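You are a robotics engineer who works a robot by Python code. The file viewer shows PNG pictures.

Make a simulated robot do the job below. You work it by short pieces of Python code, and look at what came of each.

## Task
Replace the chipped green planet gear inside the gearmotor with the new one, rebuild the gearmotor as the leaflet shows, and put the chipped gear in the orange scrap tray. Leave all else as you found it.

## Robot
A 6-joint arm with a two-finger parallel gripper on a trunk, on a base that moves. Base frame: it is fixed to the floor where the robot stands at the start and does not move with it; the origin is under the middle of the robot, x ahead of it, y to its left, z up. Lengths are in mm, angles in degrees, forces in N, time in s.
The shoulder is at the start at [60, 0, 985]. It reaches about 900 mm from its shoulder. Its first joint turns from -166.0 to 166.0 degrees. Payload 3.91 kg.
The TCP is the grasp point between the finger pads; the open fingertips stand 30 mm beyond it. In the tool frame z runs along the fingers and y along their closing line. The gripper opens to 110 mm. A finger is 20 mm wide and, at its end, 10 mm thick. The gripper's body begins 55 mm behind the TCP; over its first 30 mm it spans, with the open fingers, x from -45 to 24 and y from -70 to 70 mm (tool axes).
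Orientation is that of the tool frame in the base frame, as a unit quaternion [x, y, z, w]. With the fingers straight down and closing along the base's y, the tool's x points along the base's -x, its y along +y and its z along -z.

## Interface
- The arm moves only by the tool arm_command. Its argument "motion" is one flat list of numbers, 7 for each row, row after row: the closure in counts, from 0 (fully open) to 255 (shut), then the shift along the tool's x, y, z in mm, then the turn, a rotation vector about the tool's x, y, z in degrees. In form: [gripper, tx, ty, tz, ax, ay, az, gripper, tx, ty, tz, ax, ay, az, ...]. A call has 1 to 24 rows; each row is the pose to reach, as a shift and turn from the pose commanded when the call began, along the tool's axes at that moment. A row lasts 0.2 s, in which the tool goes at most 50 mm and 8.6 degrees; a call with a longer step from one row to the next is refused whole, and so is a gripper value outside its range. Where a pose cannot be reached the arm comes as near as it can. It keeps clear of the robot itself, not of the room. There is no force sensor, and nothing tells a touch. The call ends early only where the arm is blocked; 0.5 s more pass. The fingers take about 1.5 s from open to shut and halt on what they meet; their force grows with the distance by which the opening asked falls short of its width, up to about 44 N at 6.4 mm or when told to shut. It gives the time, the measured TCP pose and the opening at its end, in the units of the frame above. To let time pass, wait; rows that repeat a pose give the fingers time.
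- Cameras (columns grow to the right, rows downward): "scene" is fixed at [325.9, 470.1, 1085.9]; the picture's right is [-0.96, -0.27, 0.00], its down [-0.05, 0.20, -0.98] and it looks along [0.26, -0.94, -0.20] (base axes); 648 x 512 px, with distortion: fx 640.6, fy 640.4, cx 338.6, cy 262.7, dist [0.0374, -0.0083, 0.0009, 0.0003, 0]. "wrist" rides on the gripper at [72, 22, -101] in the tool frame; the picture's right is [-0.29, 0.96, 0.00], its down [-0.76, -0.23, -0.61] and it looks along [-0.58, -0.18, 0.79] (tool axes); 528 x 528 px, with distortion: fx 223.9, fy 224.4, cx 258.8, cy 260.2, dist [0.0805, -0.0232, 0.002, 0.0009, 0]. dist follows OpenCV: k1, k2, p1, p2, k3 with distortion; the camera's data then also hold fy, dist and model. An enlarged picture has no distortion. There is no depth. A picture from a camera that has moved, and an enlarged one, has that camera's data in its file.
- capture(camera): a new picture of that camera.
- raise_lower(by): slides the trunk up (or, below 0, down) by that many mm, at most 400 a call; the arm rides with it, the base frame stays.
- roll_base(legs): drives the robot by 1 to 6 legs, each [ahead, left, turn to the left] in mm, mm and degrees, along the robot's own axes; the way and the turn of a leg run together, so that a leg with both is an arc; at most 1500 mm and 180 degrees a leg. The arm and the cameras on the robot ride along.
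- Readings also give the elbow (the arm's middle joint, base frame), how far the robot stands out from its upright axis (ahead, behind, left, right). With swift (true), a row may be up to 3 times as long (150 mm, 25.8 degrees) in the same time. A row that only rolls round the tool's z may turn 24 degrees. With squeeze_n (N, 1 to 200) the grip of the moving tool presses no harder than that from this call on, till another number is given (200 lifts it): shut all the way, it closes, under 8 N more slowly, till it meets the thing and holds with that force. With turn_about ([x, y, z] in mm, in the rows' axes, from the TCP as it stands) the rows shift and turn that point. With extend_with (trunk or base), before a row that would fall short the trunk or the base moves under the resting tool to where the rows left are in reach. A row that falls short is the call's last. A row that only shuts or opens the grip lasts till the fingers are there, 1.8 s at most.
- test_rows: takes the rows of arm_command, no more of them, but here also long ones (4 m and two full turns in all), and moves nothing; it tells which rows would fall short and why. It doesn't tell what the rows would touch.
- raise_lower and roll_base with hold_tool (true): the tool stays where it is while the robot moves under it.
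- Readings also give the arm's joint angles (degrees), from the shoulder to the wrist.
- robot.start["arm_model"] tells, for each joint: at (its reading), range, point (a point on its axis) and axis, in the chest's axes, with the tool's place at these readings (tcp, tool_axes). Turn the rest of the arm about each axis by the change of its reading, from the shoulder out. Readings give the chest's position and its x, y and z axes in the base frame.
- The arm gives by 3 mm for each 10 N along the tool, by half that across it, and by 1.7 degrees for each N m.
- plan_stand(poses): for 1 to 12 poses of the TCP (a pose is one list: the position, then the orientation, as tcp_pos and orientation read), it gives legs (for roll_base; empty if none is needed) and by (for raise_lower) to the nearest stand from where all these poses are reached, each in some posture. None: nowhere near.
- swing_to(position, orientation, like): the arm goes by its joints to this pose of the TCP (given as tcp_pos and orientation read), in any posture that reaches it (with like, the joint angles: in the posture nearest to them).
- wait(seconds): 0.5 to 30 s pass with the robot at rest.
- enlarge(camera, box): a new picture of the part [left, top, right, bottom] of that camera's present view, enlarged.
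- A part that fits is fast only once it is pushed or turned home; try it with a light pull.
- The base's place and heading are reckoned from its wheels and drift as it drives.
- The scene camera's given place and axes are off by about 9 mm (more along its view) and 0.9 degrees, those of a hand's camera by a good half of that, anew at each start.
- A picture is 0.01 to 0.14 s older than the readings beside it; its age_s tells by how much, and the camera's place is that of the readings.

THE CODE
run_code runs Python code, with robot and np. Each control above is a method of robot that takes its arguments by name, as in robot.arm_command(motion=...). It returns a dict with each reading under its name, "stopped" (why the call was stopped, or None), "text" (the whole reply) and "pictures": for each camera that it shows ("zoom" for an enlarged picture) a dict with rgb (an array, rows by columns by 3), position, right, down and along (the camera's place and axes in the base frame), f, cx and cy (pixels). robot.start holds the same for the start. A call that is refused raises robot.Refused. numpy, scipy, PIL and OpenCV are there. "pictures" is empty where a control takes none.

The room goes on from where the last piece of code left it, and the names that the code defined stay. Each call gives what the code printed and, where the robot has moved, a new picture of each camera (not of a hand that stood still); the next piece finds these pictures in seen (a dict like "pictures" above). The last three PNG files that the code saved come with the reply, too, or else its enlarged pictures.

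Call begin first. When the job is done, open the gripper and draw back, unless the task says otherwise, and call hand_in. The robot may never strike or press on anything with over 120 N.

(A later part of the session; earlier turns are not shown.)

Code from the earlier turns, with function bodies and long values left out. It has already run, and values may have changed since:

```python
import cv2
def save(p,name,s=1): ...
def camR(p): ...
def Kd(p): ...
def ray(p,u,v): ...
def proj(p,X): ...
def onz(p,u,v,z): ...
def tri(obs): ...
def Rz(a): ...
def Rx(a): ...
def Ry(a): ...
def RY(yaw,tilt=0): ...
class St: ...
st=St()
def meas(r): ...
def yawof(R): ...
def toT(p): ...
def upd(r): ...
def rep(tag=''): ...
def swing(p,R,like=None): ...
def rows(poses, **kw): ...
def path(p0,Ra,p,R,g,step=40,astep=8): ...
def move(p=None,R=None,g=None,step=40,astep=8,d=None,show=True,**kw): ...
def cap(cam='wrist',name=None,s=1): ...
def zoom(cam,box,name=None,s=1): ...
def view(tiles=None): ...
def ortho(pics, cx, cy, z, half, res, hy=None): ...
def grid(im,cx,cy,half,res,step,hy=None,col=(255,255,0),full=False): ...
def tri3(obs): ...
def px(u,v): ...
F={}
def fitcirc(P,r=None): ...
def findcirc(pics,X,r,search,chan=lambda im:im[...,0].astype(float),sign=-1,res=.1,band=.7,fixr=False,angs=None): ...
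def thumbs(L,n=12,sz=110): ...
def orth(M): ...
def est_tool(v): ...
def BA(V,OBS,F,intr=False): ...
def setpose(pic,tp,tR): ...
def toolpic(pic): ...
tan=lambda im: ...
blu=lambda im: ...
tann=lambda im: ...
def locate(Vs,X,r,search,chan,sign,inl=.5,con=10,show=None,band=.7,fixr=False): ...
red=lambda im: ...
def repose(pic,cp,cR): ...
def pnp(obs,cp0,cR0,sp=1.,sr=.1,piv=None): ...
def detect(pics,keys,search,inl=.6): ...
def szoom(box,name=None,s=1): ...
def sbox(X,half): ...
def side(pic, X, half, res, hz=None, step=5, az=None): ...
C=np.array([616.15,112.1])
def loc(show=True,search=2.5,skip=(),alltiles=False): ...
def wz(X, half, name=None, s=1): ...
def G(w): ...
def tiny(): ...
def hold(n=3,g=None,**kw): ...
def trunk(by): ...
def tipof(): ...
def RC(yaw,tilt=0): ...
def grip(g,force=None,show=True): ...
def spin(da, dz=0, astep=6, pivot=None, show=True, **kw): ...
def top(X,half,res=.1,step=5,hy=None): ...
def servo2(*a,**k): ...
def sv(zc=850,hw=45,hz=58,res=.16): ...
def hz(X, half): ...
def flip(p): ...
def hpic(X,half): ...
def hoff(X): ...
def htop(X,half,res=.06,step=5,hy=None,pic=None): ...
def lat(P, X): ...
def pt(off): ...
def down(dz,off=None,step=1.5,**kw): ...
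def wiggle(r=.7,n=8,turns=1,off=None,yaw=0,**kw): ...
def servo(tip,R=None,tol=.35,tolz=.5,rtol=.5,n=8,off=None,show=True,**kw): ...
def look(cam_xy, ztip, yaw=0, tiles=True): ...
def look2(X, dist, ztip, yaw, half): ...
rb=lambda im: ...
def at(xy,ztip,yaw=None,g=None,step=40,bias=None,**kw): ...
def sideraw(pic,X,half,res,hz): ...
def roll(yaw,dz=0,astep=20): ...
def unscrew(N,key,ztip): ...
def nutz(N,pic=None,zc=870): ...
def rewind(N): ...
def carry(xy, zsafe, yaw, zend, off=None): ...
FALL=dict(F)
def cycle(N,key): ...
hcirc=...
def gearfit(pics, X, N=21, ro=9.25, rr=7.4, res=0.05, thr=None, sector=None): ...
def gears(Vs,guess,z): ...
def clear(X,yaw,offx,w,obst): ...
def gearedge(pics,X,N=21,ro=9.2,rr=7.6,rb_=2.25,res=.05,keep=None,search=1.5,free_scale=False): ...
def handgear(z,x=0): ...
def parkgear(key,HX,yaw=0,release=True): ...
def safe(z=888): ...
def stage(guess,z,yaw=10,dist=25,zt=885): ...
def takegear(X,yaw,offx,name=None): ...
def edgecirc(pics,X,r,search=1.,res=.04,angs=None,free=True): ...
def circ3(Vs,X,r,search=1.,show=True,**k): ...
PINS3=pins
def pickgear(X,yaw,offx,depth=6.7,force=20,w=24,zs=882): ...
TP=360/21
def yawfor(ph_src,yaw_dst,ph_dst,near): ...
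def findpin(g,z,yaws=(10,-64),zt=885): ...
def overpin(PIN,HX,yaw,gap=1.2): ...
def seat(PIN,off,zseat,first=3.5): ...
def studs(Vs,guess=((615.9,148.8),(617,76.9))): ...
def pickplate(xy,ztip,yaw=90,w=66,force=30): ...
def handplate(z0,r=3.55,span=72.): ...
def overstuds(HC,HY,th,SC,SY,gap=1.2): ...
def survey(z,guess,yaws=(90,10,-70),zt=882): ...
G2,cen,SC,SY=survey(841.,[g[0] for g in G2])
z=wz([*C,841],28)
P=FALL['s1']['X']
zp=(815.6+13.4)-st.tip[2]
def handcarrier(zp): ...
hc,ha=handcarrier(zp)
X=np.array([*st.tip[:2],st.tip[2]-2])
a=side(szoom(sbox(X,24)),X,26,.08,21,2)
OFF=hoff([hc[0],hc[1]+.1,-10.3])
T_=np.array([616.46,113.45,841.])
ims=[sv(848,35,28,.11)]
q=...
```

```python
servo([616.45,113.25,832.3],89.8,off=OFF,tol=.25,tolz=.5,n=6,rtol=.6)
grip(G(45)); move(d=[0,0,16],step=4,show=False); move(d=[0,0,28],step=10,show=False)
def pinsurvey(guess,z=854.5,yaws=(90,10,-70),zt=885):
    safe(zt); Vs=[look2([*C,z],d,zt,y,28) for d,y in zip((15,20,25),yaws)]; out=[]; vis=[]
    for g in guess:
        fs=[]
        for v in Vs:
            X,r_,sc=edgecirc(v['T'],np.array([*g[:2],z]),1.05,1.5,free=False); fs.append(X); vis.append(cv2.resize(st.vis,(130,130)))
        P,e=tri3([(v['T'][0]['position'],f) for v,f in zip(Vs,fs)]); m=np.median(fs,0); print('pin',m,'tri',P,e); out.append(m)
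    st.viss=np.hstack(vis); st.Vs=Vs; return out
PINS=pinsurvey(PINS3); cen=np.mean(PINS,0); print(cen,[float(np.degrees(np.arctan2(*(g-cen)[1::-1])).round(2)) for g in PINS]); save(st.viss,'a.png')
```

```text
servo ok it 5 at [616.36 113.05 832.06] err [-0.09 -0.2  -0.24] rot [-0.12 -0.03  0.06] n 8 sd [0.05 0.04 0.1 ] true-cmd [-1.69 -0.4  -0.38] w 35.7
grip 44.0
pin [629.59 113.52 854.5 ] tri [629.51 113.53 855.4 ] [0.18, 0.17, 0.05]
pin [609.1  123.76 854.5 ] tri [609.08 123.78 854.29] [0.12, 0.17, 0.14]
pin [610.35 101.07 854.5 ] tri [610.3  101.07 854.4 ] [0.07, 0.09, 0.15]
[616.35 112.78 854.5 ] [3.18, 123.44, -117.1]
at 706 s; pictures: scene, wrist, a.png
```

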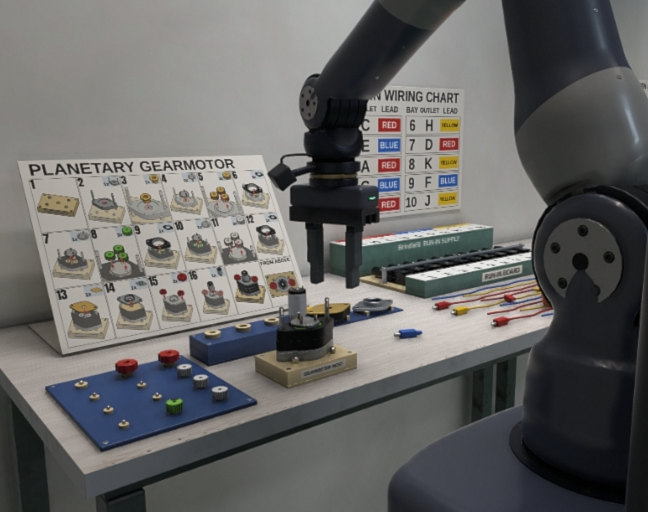

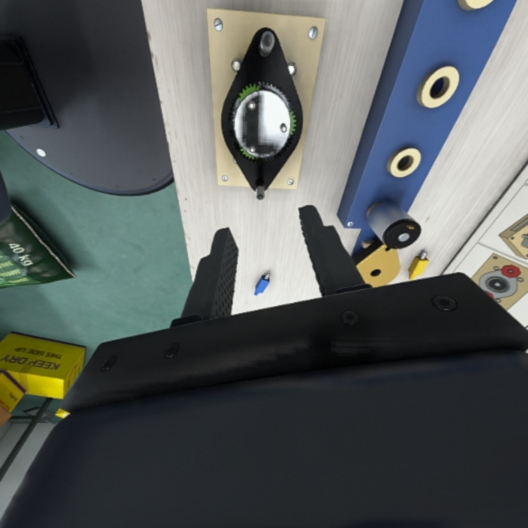

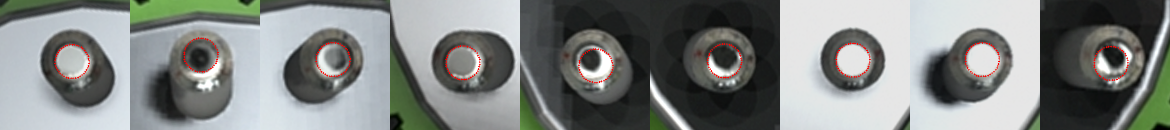

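```python
def fetchgear(key,yaw_dst,offx,ph_dst=-1.5):
    P=FALL[key]['X']+[0,0,9.5]
    safe(888); at(P[:2]+[40,20],888,10); v=look2(P,30,830,10,16)
    X,ph,sc=gearedge(v['T'],P); print('parked',X,'phase %.2f score %.2f n %d'%(ph,sc,v['n']))
    yp=yawfor(ph,yaw_dst,ph_dst,3)
    pickgear(X,yp,offx,zs=825); zt=X[2]-st.tip[2]
    down(-10,step=2.5); F[key]=FALL[key]; HX,HPH=handgear(zt,offx)
    yf=ph_dst-HPH; yf+=TP*np.round((yaw_dst-yf)/TP); print('yaw',yf)
    return HX,yf
def placegear(PIN,HX,yf,zseat,wopen=23):
    safe(888); off=overpin(PIN,HX,yf); ok=seat(PIN,off,zseat)
    X=np.array([*PIN[:2],zseat+8]); im=side(szoom(sbox(X,24)),X,28,.11,20,5)
    if ok:
        servo([PIN[0],PIN[1],zseat+.1],yf,off=off,tol=.4,tolz=.6,n=4,rtol=.8)
        grip(G(wopen)); move(d=[0,0,12],step=3,show=False); safe(885)
    return ok,np.hstack([im,side(szoom(sbox(X,24)),X,28,.11,20,5)])
HX,yf=fetchgear('p00',70,0); v1=st.vis
ok,im=placegear(PINS[2],HX,yf,845.1); print(ok)
save(np.hstack([cv2.resize(v1,(im.shape[0],)*2),im]),'a.png')
```

```text
parked [588.8  252.17 798.42] phase -3.13 score 0.53 n 13
servo ok it 5 at [588.88 252.42 791.79] err [0.08 0.25 0.07] rot [-0.21  0.16 -0.25] n 8 sd [0.02 0.03 0.03] true-cmd [-1.14  0.39 -0.65] w 23.4
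grip 14.9
loc tip [588.97 252.28 792.29] yaw -0.46 | true-cmd [-1.16  0.15 -0.15] rot [-0.03 -0.06 -0.26] n 8 maxerr 0.10 sd [0.02 0.03 0.03] w 14.9
down -10: at [588.45 251.8  802.43] true-cmd [-1.66 -0.32 -0.01] rot [-0.04 -0.02 -0.25] n 8 w 14.9
gear in hand [-0.28 -0.02  6.13] phase -2.49 score 0.238
yaw 69.56379935588402
servo ok it 2 at [610.21 101.04 855.46] err [-0.14 -0.03 -0.24] rot [0.04 0.07 0.03] n 8 sd [0.05 0.05 0.08] true-cmd [-2.1  -0.82 -0.17] w 14.9
down 3.5: at [610.73 100.92 851.49] true-cmd [-1.57 -0.94 -0.65] rot [0.04 0.08 0.03] n 8 w 14.9
down 4.3862027209605685: at [610.85 101.28 847.37] true-cmd [-1.47 -0.59 -0.38] rot [0.06 0.05 0.01] n 8 w 14.9
down 2.965679783270571: at [610.56 101.27 845.27] true-cmd [-1.74 -0.57  0.49] rot [0.02 0.1  0.02] n 8 w 14.9
servo ok it 0 at [610.56 101.28 845.27] err [0.2  0.21 0.07] rot [0.01 0.09 0.02] n 8 sd [0.05 0.04 0.08] true-cmd [-1.74 -0.56  0.49] w 14.9
grip 23.1
True
at 735 s; pictures: scene, wrist, a.png
```

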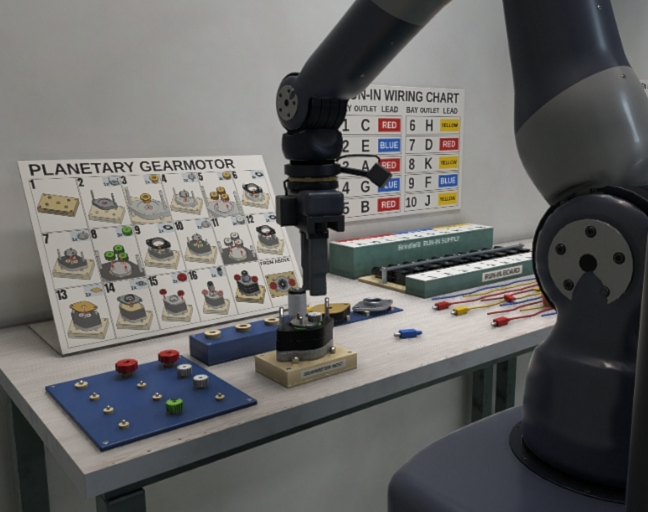

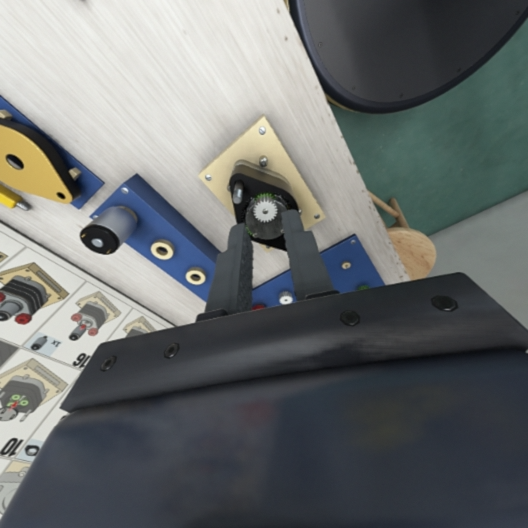

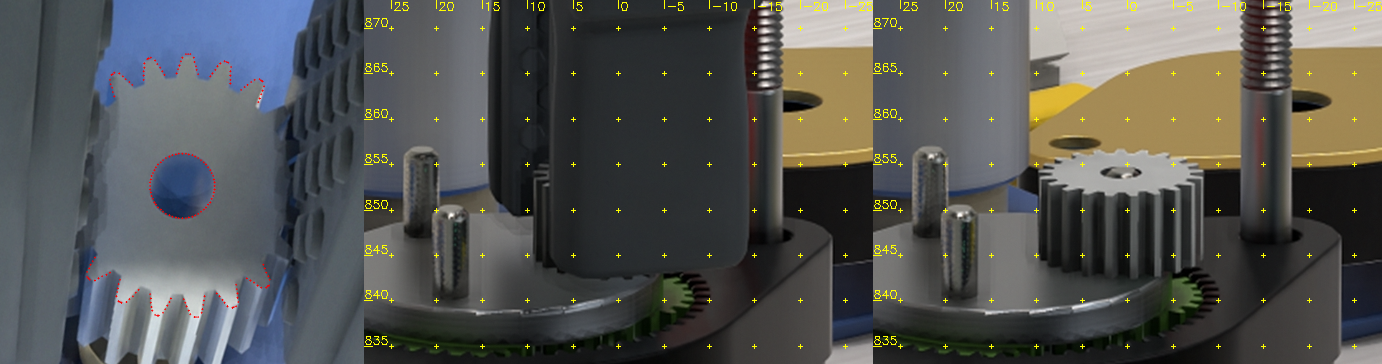

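```python
PINS[:2]=pinsurvey(PINS[:2])
HX,yf=fetchgear('p10',-75,1); v1=st.vis
ok,im=placegear(PINS[1],HX,yf,845.1); print(ok)
save(np.hstack([cv2.resize(v1,(im.shape[0],)*2),im]),'a.png')
```

```text
pin [629.77 113.99 854.5 ] tri [629.72 114.05 855.3 ] [0.18, 0.2, 0.04]
pin [609.1  124.23 854.5 ] tri [609.17 124.18 854.2 ] [0.15, 0.15, 0.08]
parked [635.58 252.71 798.4 ] phase 5.26 score 0.52 n 14
servo NOT ok it 8 at [635.12 252.65 790.85] err [ 0.53 -0.05 -0.85] rot [-0.15  0.08 -0.08] n 9 sd [0.01 0.01 0.03] true-cmd [-1.34 -0.62 -0.63] w 23.8
grip 15.3
loc tip [634.99 252.53 791.5 ] yaw 0.24 | true-cmd [-1.53 -0.84  0.01] rot [ 0.02 -0.04 -0.09] n 9 maxerr 0.12 sd [0.01 0.01 0.03] w 15.3
down -10: at [635.4  252.72 801.45] true-cmd [-1.1  -0.61 -0.03] rot [-0.04 -0.   -0.09] n 9 w 15.3
gear in hand [ 0.62 -0.03  6.9 ] phase 5.13 score 0.244
yaw -75.20494367999876
servo ok it 4 at [609.15 124.46 855.21] err [ 0.05  0.23 -0.49] rot [-0.37  0.04  0.01] n 10 sd [0.05 0.04 0.07] true-cmd [-1.43 -0.77  0.21] w 15.3
down 3.5: at [609.31 124.43 851.74] true-cmd [-1.28 -0.8   0.25] rot [-0.37  0.01  0.  ] n 9 w 15.3
down 4.637656153335797: at [609.4  124.13 847.71] true-cmd [-1.2  -1.09  0.86] rot [-0.38  0.01  0.  ] n 9 w 15.3
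down 3.3115557031806704: at [609.27 124.65 845.16] true-cmd [-1.32 -0.56  1.62] rot [-0.39  0.01 -0.01] n 8 w 15.3
servo ok it 2 at [609.29 124.55 845.2 ] err [ 0.19  0.32 -0.  ] rot [-0.35 -0.04  0.02] n 8 sd [0.04 0.04 0.07] true-cmd [-1.1  -0.11  0.55] w 15.3
grip 23.0
True
at 772 s; pictures: scene, wrist, a.png
```

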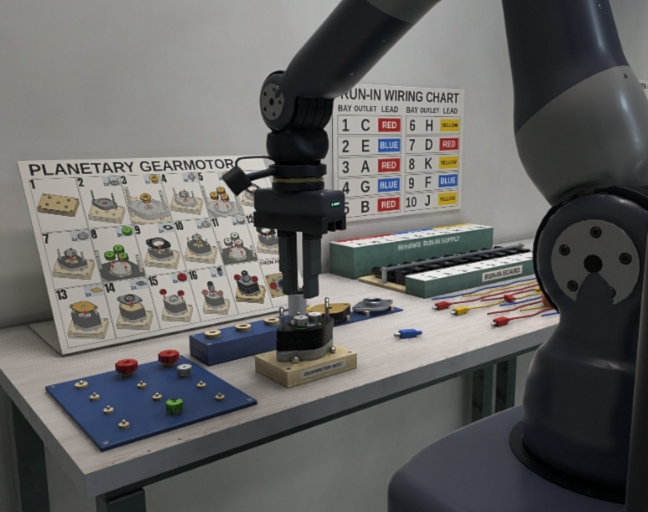

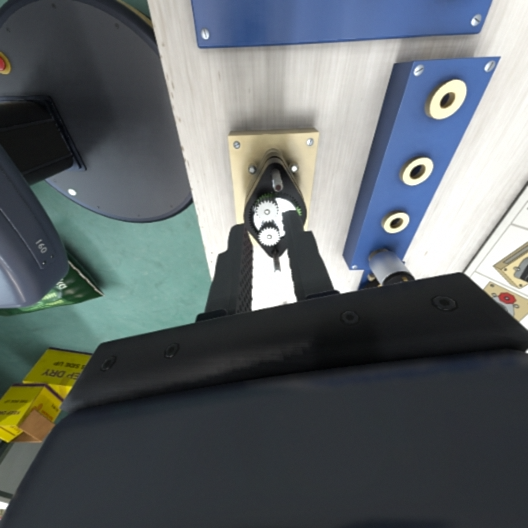

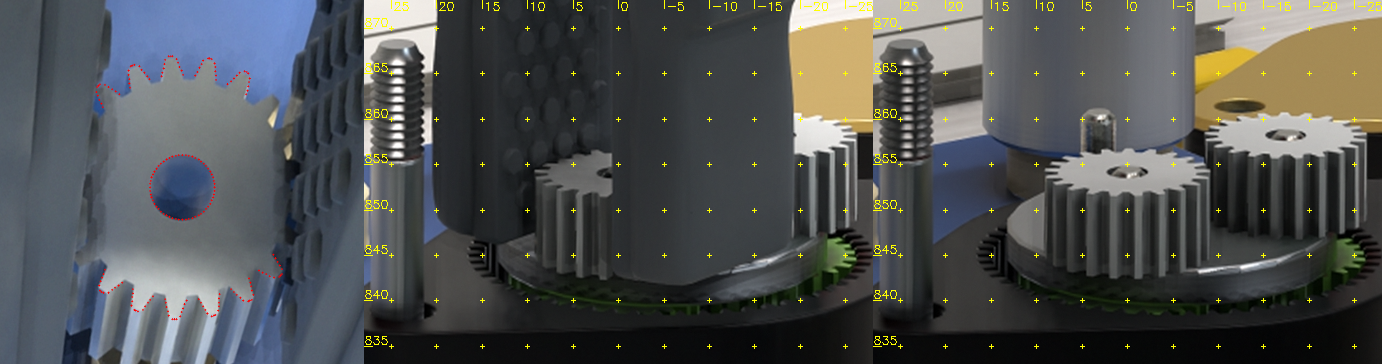

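```python
PINS[:1]=pinsurvey(PINS[:1])
HX,yf=fetchgear('p20',4,-3.5); v1=st.vis
ok,im=placegear(PINS[0],HX,yf,845.1); print(ok)
save(np.hstack([cv2.resize(v1,(im.shape[0],)*2),im]),'a.png')
if ok:
    W2_,cen,SC,SY=survey(854.75,PINS,zt=888)
    save(grid(ortho(st.Vs[0]['T'],*C,854.75,28,.08,44),*C,28,.08,5,44),'b.png')
```

```text
pin [629.59 113.99 854.5 ] tri [629.57 114.07 855.14] [0.19, 0.22, 0.06]
parked [681.72 251.85 798.37] phase -5.36 score 0.51 n 12
servo ok it 1 at [685.03 252.02 792.27] err [-0.19  0.16  0.59] rot [-0.17 -0.15  0.02] n 10 sd [0.01 0.01 0.03] true-cmd [-2.08 -0.53  0.26] w 24.2
grip 15.2
loc tip [685.3  251.89 792.12] yaw 0.16 | true-cmd [-1.81 -0.72  0.12] rot [-0.04 -0.16  0.03] n 10 maxerr 0.10 sd [0.01 0.01 0.03] w 15.2
down -10: at [685.91 252.34 802.58] true-cmd [-1.26 -0.32  0.58] rot [ 0.04 -0.26  0.03] n 15 w 15.2
gear in hand [-3.55 -0.11  6.25] phase -6.80 score 0.300
yaw 5.303648223683457
servo ok it 7 at [629.48 114.11 856.14] err [-0.11  0.12  0.44] rot [ 0.04 -0.    0.03] n 13 sd [0.04 0.03 0.05] true-cmd [-1.43  0.08 -0.5 ] w 15.2
down 3.5: at [629.66 113.38 852.22] true-cmd [-1.26 -0.66 -0.93] rot [ 0.05 -0.    0.04] n 13 w 15.2
down 5.11700845196242: at [629.54 114.04 848.03] true-cmd [-1.36  0.02  0.  ] rot [0.01 0.01 0.05] n 13 w 15.2
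down 3.633300421838908: at [629.51 113.88 844.62] true-cmd [-1.41 -0.18  0.22] rot [ 0.08 -0.    0.04] n 11 w 15.2
servo NOT ok it 4 at [629.2  113.76 845.58] err [-0.39 -0.23  0.38] rot [ 0.06 -0.    0.05] n 12 sd [0.04 0.03 0.05] true-cmd [-1.5  -0.34 -0.39] w 15.2
grip 23.3
True
gear [629.26 113.72 854.42] [0.05, 0.07, 0.04] phase [-1.61 -1.59 -1.52]
gear [608.96 123.69 854.77] [0.03, 0.03, 0.02] phase [-1.32 -1.38 -1.23]
gear [610.58 101.29 854.55] [0.03, 0.04, 0.02] phase [-1.09 -1.09 -0.95]
centre [616.27 112.9  854.58] [(3.61, 13.02), (124.1, 13.03), (-116.1, 12.93)]
stud [615.9  148.83 615.86 148.82 616.76 150.14]
stud [617.05  76.92 616.96  76.97 617.    76.95]
studs centre [616.45 112.89] yaw 0.88 span 71.90
at 819 s; pictures: scene, wrist, a.png, b.png
```

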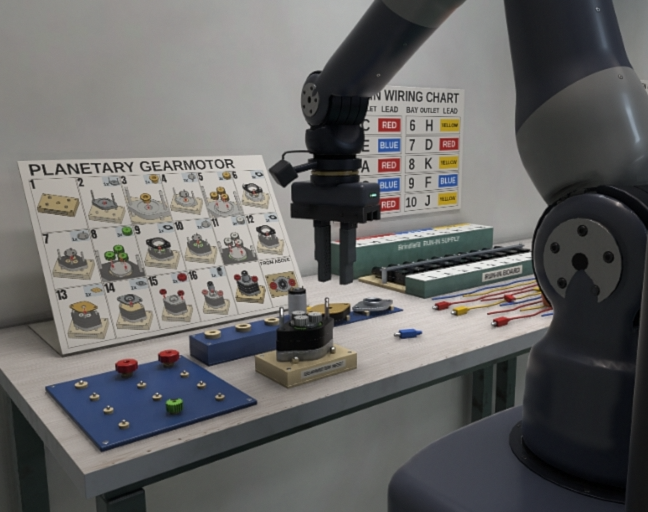

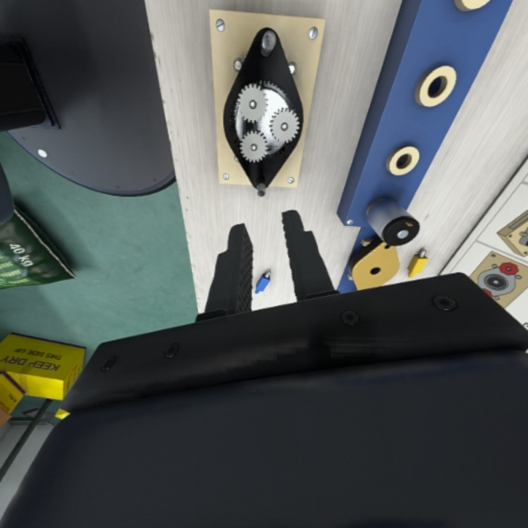

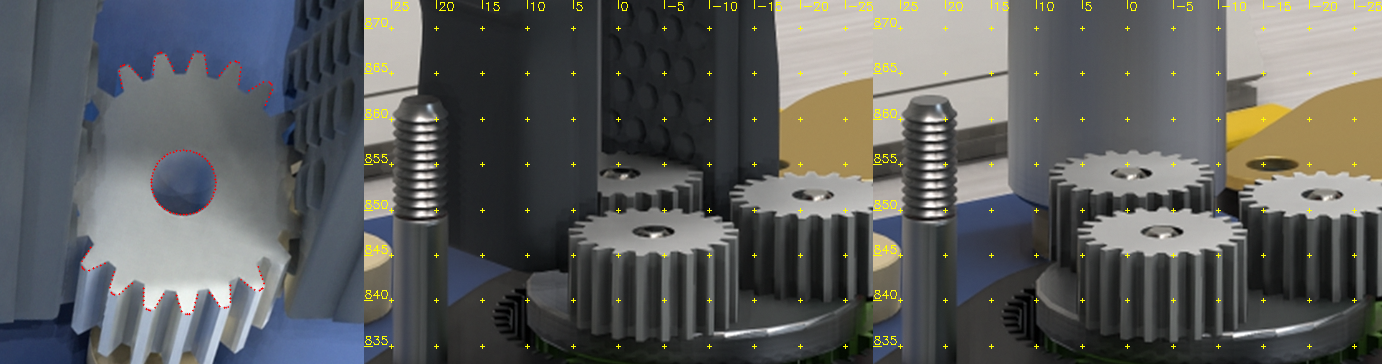

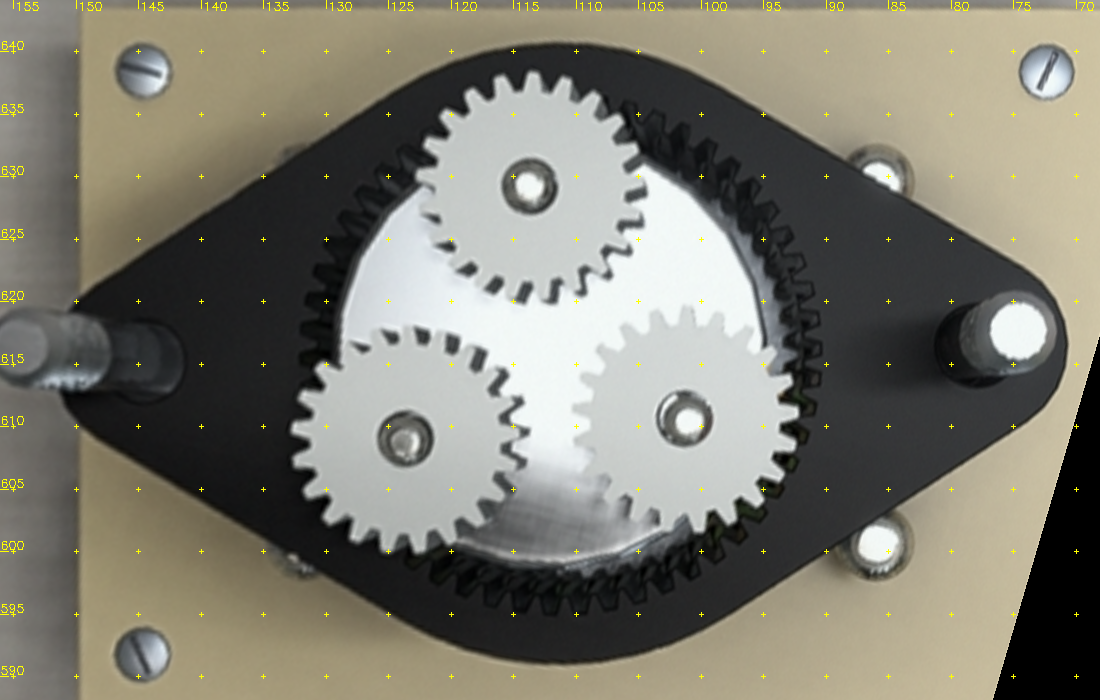

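```python
safe(895); at([700,0],895,10)
VR=[look2([766.6,-38.8,803],d,885,y,50) for d,y in ((60,10),(60,40))]; print([v['n'] for v in VR])
for v in VR:
    H=[edgecirc(v['T'],np.array([766.6,-38.8+s*36,803.6]),3.55,1.8,free=False)[0] for s in (1,-1)]
    RC_=(H[0]+H[1])/2; RYW=np.degrees(np.arctan2(H[1][0]-H[0][0],H[0][1]-H[1][1])); print(RC_,RYW,np.linalg.norm(H[0]-H[1]))
save(grid(ortho(VR[0]['T'],*RC_,30,.12,48),*RC_[:2],30,.12,10,48),'a.png')
pickplate(RC_[:2],792.8,90+RYW)
move(d=[0,0,30],step=6,show=False); safe(895)
HC,HY=handplate(10.8); save(st.viss,'b.png')
save(htop([0,0,HC[2]],46,.12,5,30),'c.png')
```

```text
[4, 8]
[766.69 -39.78 803.6 ] -0.13442554786793864 72.57969817677343
[766.6  -39.51 803.6 ] -0.09747491764730704 72.54227417420174
NO LANDMARKS
NO LANDMARKS
servo ok it 1 at [766.56 -39.29 792.45] err [-0.03  0.23 -0.35] rot [-0.05 -0.12 -0.12] n 0 sd [1. 1. 1.] true-cmd [-1.    0.28 -0.05] w 65.4
grip 53.0
NO LANDMARKS
loc tip [766.87 -40.15 792.71] yaw 89.72 | true-cmd [-0.56 -0.57  0.21] rot [-0.08  0.13 -0.18] n 0 maxerr 0.00 sd [1. 1. 1.] w 53.0
plate in hand [ 0.84 -0.11 12.38] yaw 0.18
at 834 s; pictures: scene, wrist, a.png, b.png, c.png
```

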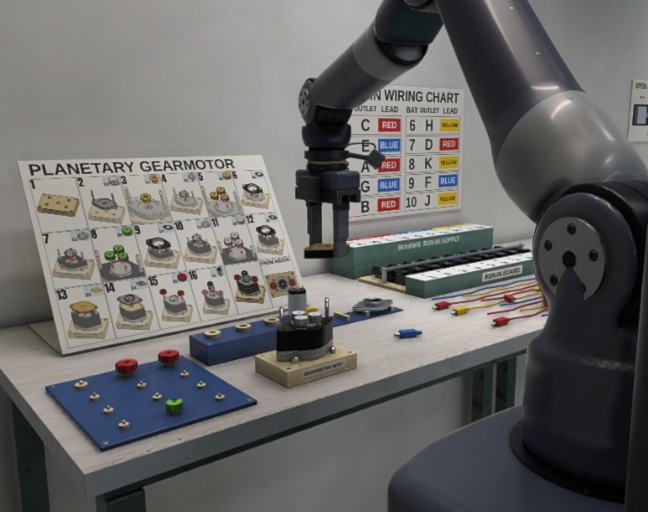

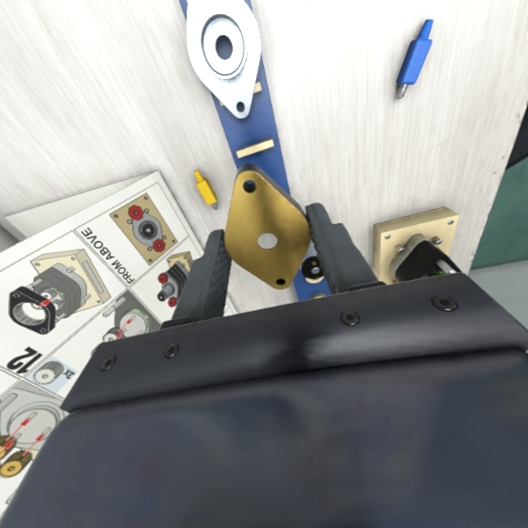

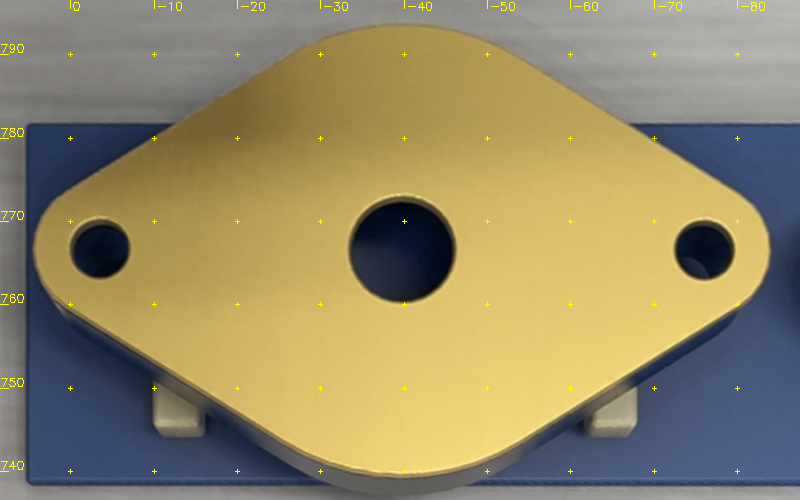

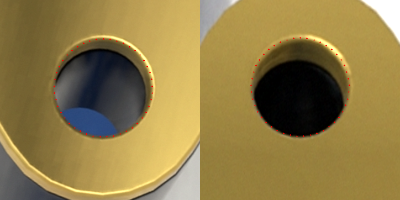

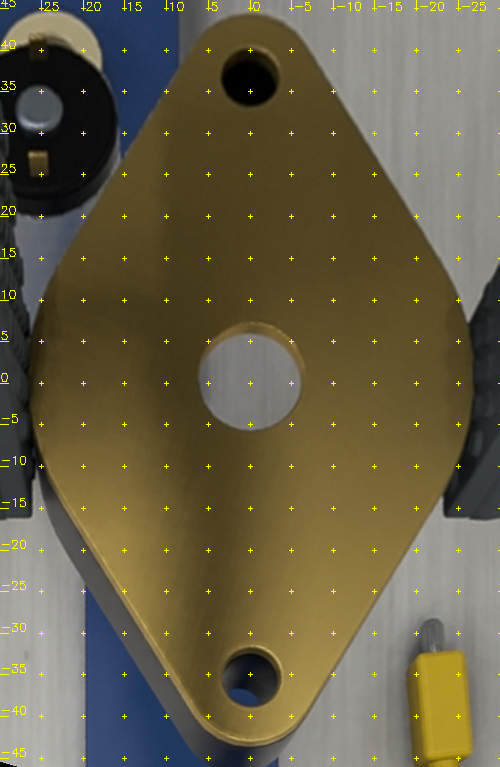

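```python
HC=np.array([.7,-.1,12.0]); OFF=overstuds(HC,HY,15.1,SC,SY,gap=1.6)
ims=[sv(868,45,34,.13)]
q=down(4.5,OFF,step=4.5)
if q[2]<869:
    q=down(q[2]-857,OFF,step=2.5)
ims.append(sv(860,45,34,.13)); save(np.hstack(ims),'a.png')
save(htop([0,0,HC[2]],46,.12,5,30),'c.png')
```

```text
servo ok it 4 at [616.35 113.03 872.31] err [-0.1   0.14 -0.09] rot [ 0.03  0.31 -0.  ] n 9 sd [0.06 0.05 0.07] true-cmd [-1.43 -0.42  0.23] w 53.0
down 4.5: at [615.94 113.23 868.38] true-cmd [-1.85 -0.2   0.8 ] rot [0.   0.29 0.01] n 9 w 53.0
down 11.378537142691584: at [616.61 112.98 855.67] true-cmd [-1.15 -0.48 -0.53] rot [ 0.05  0.35 -0.  ] n 10 w 53.0
at 842 s; pictures: scene, wrist, a.png, c.png
```

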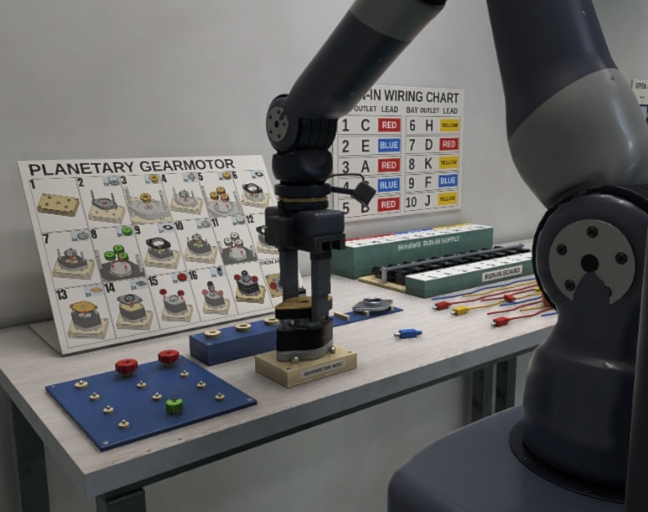

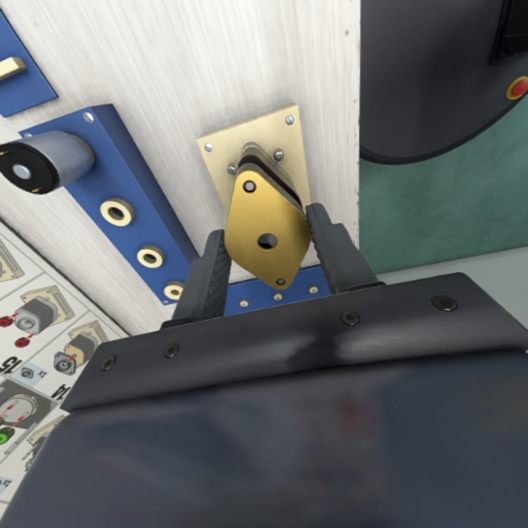

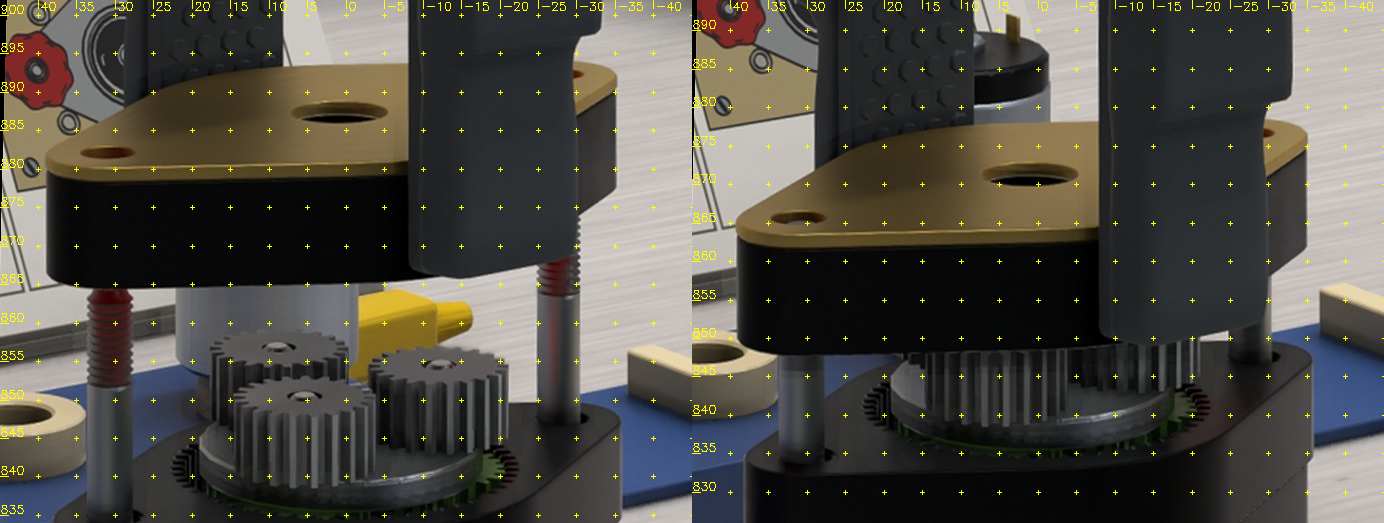

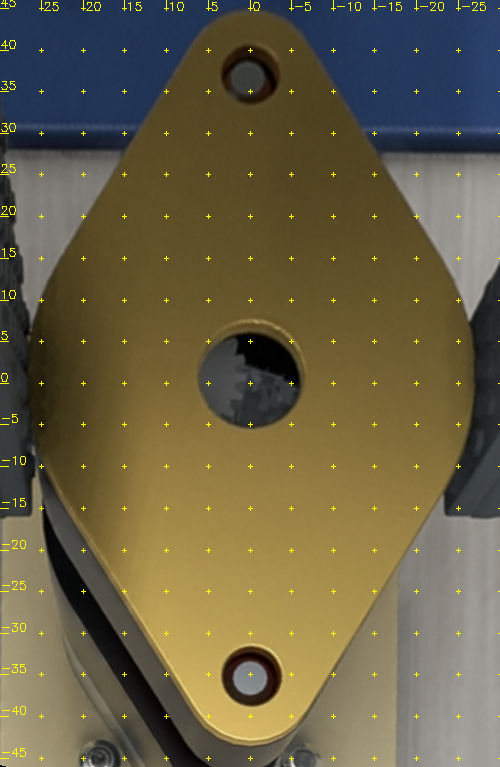

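```python
q=down(3.5,OFF,step=1.8)
if q[2]<853.3:
    q=down(5,OFF); q=down(max(q[2]-841.4-1.5,1),OFF); q=down(max(min(q[2]-841.4,2.5)+1,.8),OFF)
ims=[sv(848,45,40,.13)]
if q[2]<842.3:
    move(d=[0,0,.8],show=False); grip(G(66)); move(d=[0,0,18],step=5,show=False); safe(890); ims.append(sv(848,45,40,.13))
save(np.hstack(ims),'a.png')
```

```text
down 3.5: at [616.91 113.26 852.87] true-cmd [-0.82 -0.18  0.18] rot [ 0.03  0.39 -0.01] n 10 w 53.0
down 5: at [616.88 112.28 847.56] true-cmd [-0.89 -1.19 -0.14] rot [ 0.08  0.32 -0.01] n 10 w 53.0
down 4.657302509715805: at [616.07 113.14 842.86] true-cmd [-1.7  -0.33 -0.18] rot [ 0.07  0.32 -0.  ] n 8 w 53.0
down 2.4627653160576983: at [616.11 112.83 841.41] true-cmd [-1.76 -0.61  0.83] rot [ 0.02  0.16 -0.02] n 7 w 53.0
grip 66.0
at 848 s; pictures: scene, wrist, a.png
```

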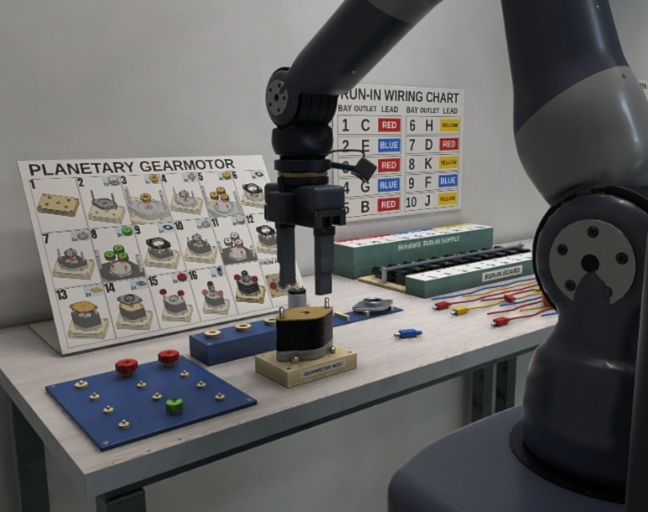

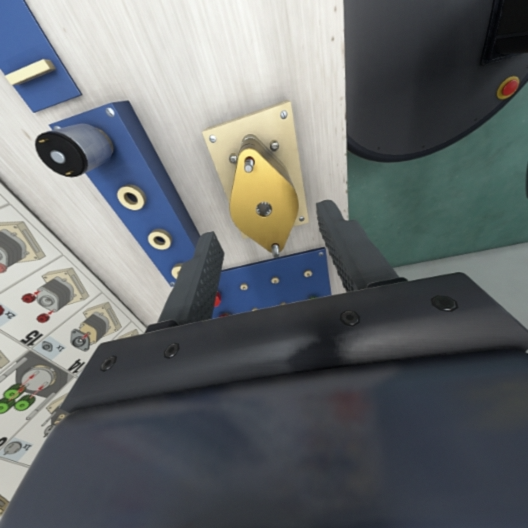

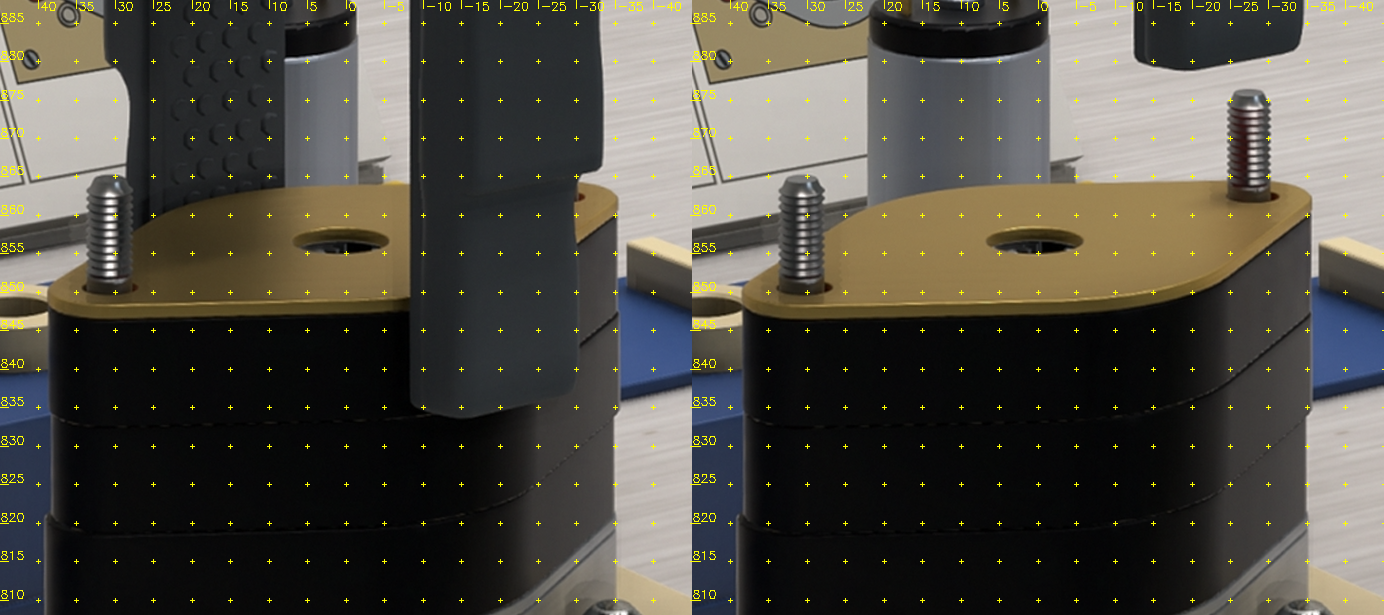

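```python
Vs=[look2([*C,866],d,888,y,54) for d,y in ((15,90),(20,10),(20,40))]
SC,SY=studs(Vs); circ3(Vs,[*SC,856.6],6.45)
safe(895); at([700,-60],895,10)
VR=[look2([766.6,-137,794],d,885,y,50) for d,y in ((60,-10),(60,30))]; print([v['n'] for v in VR])
for v in VR:
    H=[edgecirc(v['T'],np.array([766.6,-136.5+s*36,793.8]),3.6,2.2,free=False)[0] for s in (1,-1)]
    RC_=(H[0]+H[1])/2; RYW=np.degrees(np.arctan2(H[1][0]-H[0][0],H[0][1]-H[1][1])); print(RC_,RYW,np.linalg.norm(H[0]-H[1]))
save(grid(ortho(VR[1]['T'],*RC_,30,.14,48),*RC_[:2],30,.14,10,48),'a.png')
pickplate(RC_[:2],796.2,90+RYW,w=46)
move(d=[0,0,30],step=6,show=False); safe(895)
HC,HY=handplate(-2,r=3.62); save(st.viss,'b.png'); hcirc([HC[0],0,HC[2]],6.45)
save(htop([0,0,HC[2]],46,.12,5,30),'c.png')
```

```text
stud [615.9  148.84 615.82 148.88 615.86 149.44]
stud [617.17  76.93 617.07  77.01 617.1   76.98]
studs centre [616.48 112.93] yaw 0.99 span 71.91
[616.13 112.68 856.2 ] [0.02, 0.01, 0.03] r [6.46 6.42 6.42] score [0.38 0.38 0.39]
[1, 2]
[ 767.84 -137.44  793.8 ] -0.3164778633951377 72.35534247976545
[ 767.8 -137.   793.8] -0.3319339061514991 72.17516318570455
NO LANDMARKS
NO LANDMARKS
NO LANDMARKS
NO LANDMARKS
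NO LANDMARKS
NO LANDMARKS
NO LANDMARKS
servo ok it 4 at [ 767.73 -136.82  796.06] err [-0.07  0.18 -0.14] rot [-0.09  0.05 -0.02] n 0 sd [1. 1. 1.] true-cmd [-0.78 -0.03 -0.48] w 46.2
grip 33.8
NO LANDMARKS
loc tip [ 767.24 -136.69  796.19] yaw 89.69 | true-cmd [-1.17  0.1  -0.35] rot [-0.09  0.26  0.02] n 0 maxerr 0.00 sd [1. 1. 1.] w 33.8
plate in hand [-0.82 -0.19 -0.99] yaw 0.10
in hand [-1.16  1.31 -0.99] r 6.69 inl 0.29 con 18
at 869 s; pictures: scene, wrist, a.png, b.png, c.png
```

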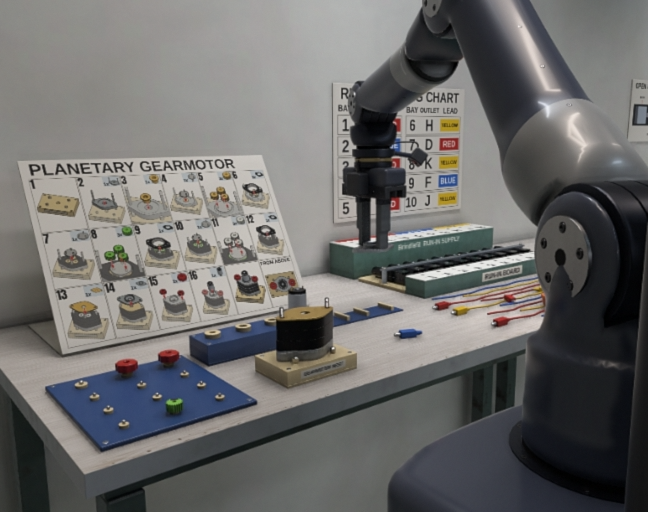

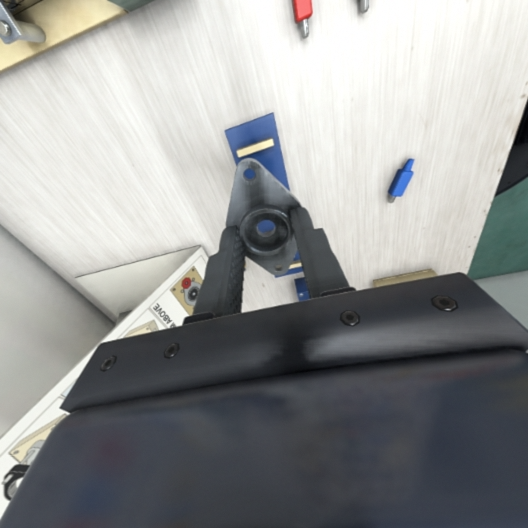

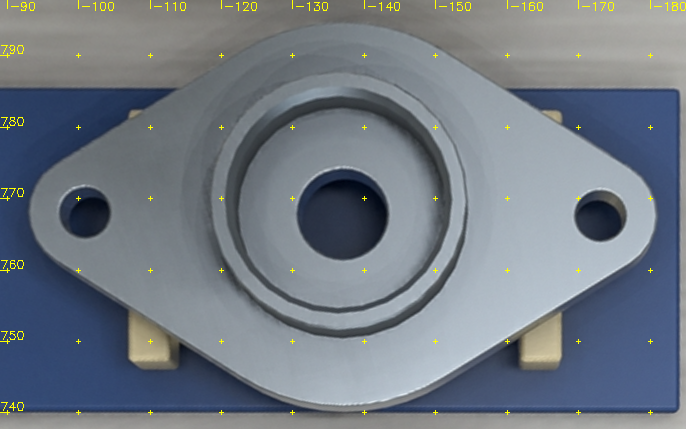

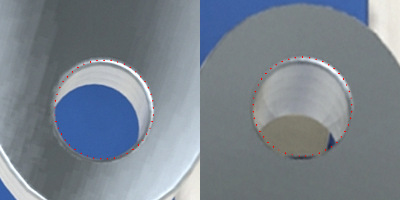

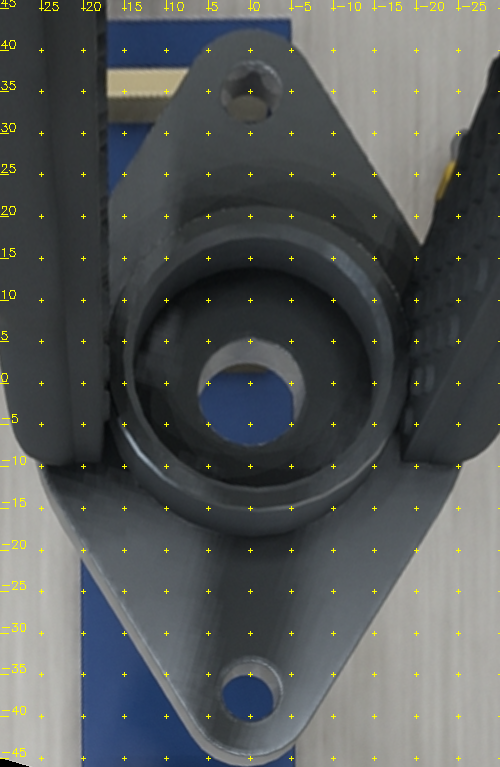

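```python
HC=np.array([-.9,-.15,-1.1]); OFF=overstuds(HC,HY,4.7,SC,SY,gap=1.5)
ims=[sv(862,45,34,.13)]
q=down(4.5,OFF,step=4.5)
if q[2]<869:
    q=down(q[2]-858.5,OFF,step=2.5); q=down(max(min(q[2]-856.4,3)+1,.8),OFF)
ims.append(sv(855,45,34,.13)); save(np.hstack(ims),'a.png')
```

```text
servo ok it 3 at [616.21 112.87 872.36] err [-0.27 -0.06  0.06] rot [0.08 0.15 0.13] n 8 sd [0.06 0.05 0.09] true-cmd [-2.25 -0.82 -0.35] w 33.8
down 4.5: at [616.86 112.81 868.  ] true-cmd [-1.63 -0.91 -0.21] rot [0.12 0.11 0.15] n 8 w 33.8
down 9.495597983720813: at [617.19 112.84 859.16] true-cmd [-1.22 -0.85  0.45] rot [0.07 0.23 0.15] n 8 w 33.8
down 3.760349812141044: at [617.2  112.8  859.07] true-cmd [-1.33 -0.92  4.11] rot [0.12 0.05 0.16] n 8 w 33.8
at 877 s; pictures: scene, wrist, a.png
```

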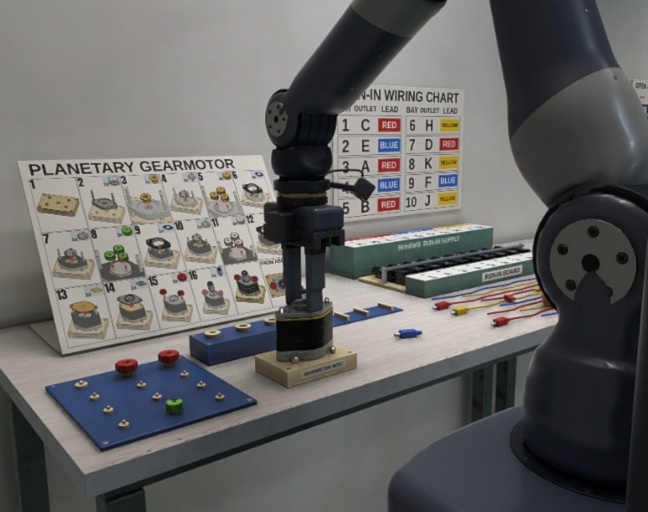

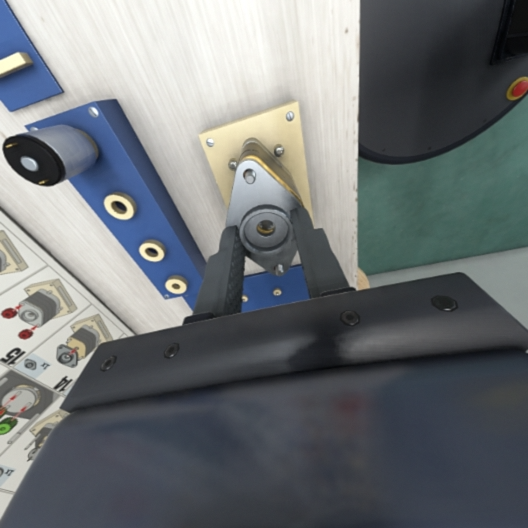

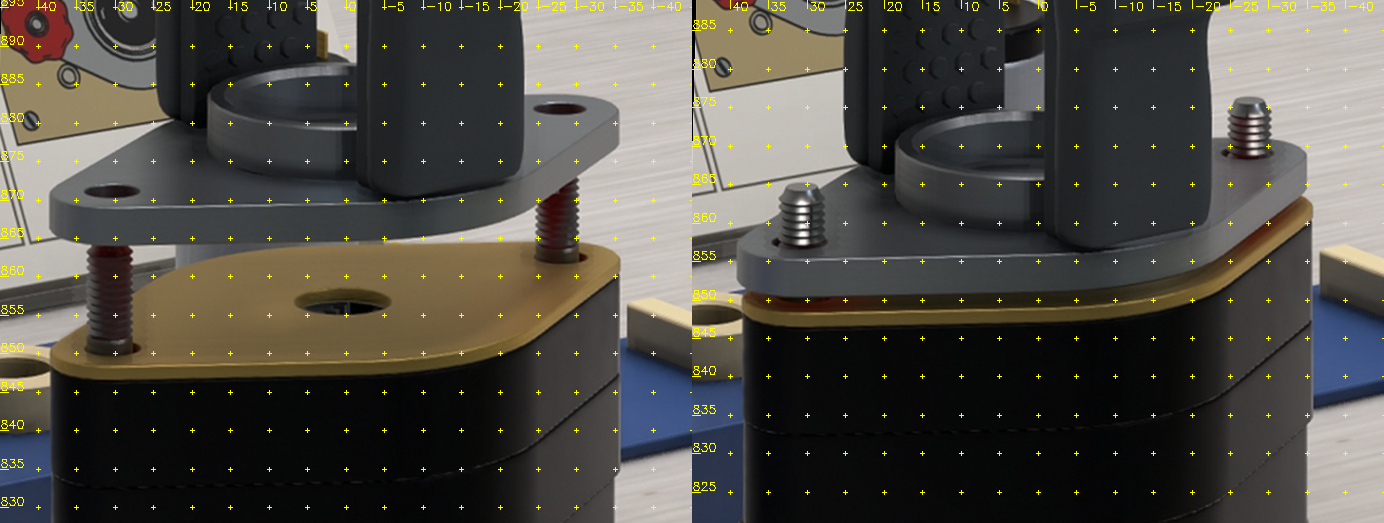

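```python
down(-5,OFF)
servo([SC[0],SC[1],860.0],st.want,off=OFF,tol=.25,tolz=.6,n=8,rtol=.5)
q=down(2.6,OFF,step=2.6)
if q[2]<858.3: q=down(max(q[2]-856.4+1,.8),OFF)
save(sv(855,45,34,.13),'a.png')
```

```text
down -5: at [616.27 112.93 859.59] true-cmd [-2.22 -0.76 -0.36] rot [0.09 0.1  0.13] n 8 w 33.8
servo ok it 0 at [616.27 112.93 859.59] err [-0.21  0.   -0.41] rot [0.08 0.11 0.13] n 8 sd [0.06 0.04 0.08] true-cmd [-2.22 -0.76 -0.36] w 33.8
down 2.6: at [617.14 112.88 859.07] true-cmd [-1.33 -0.82  1.71] rot [0.1  0.14 0.16] n 8 w 33.8
at 878 s; pictures: scene, wrist, a.png
```

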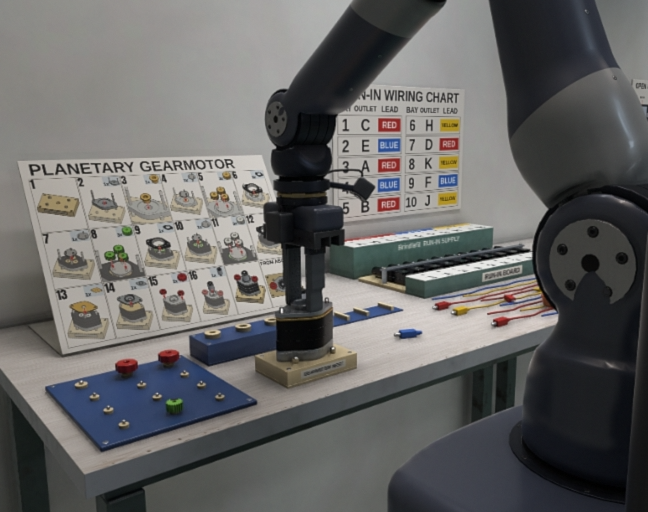

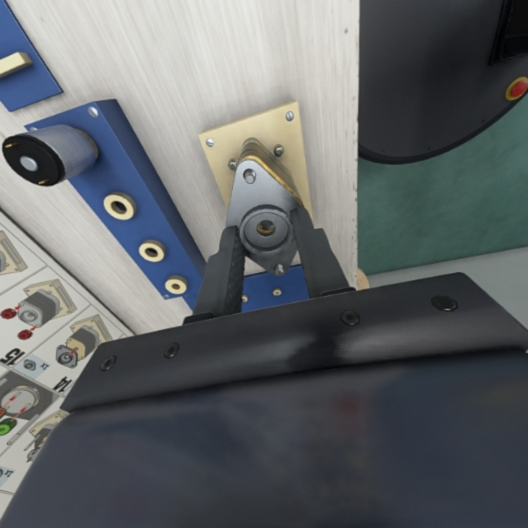

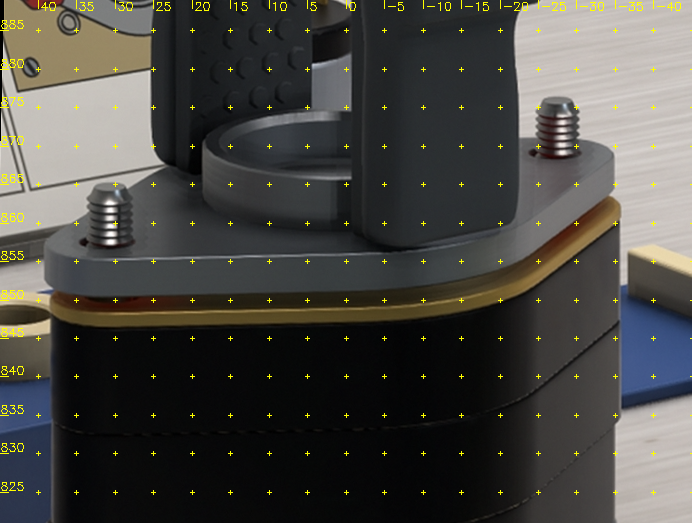

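```python
move(d=[-.9,0,.8],show=False); q=down(0,OFF)
if q[2]>858.6:
    move(d=[-.7,0,0],show=False); q=down(0,OFF)
save(np.hstack([htop([-36.9,0,-1.1],9,.04,2),htop([35.1,0,-1.1],9,.04,2)]),'a.png')
```

```text
down 0: at [615.99 112.37 857.55] true-cmd [-1.64 -1.35 -0.61] rot [0.12 0.05 0.15] n 8 w 33.8
at 880 s; pictures: scene, wrist, a.png
```

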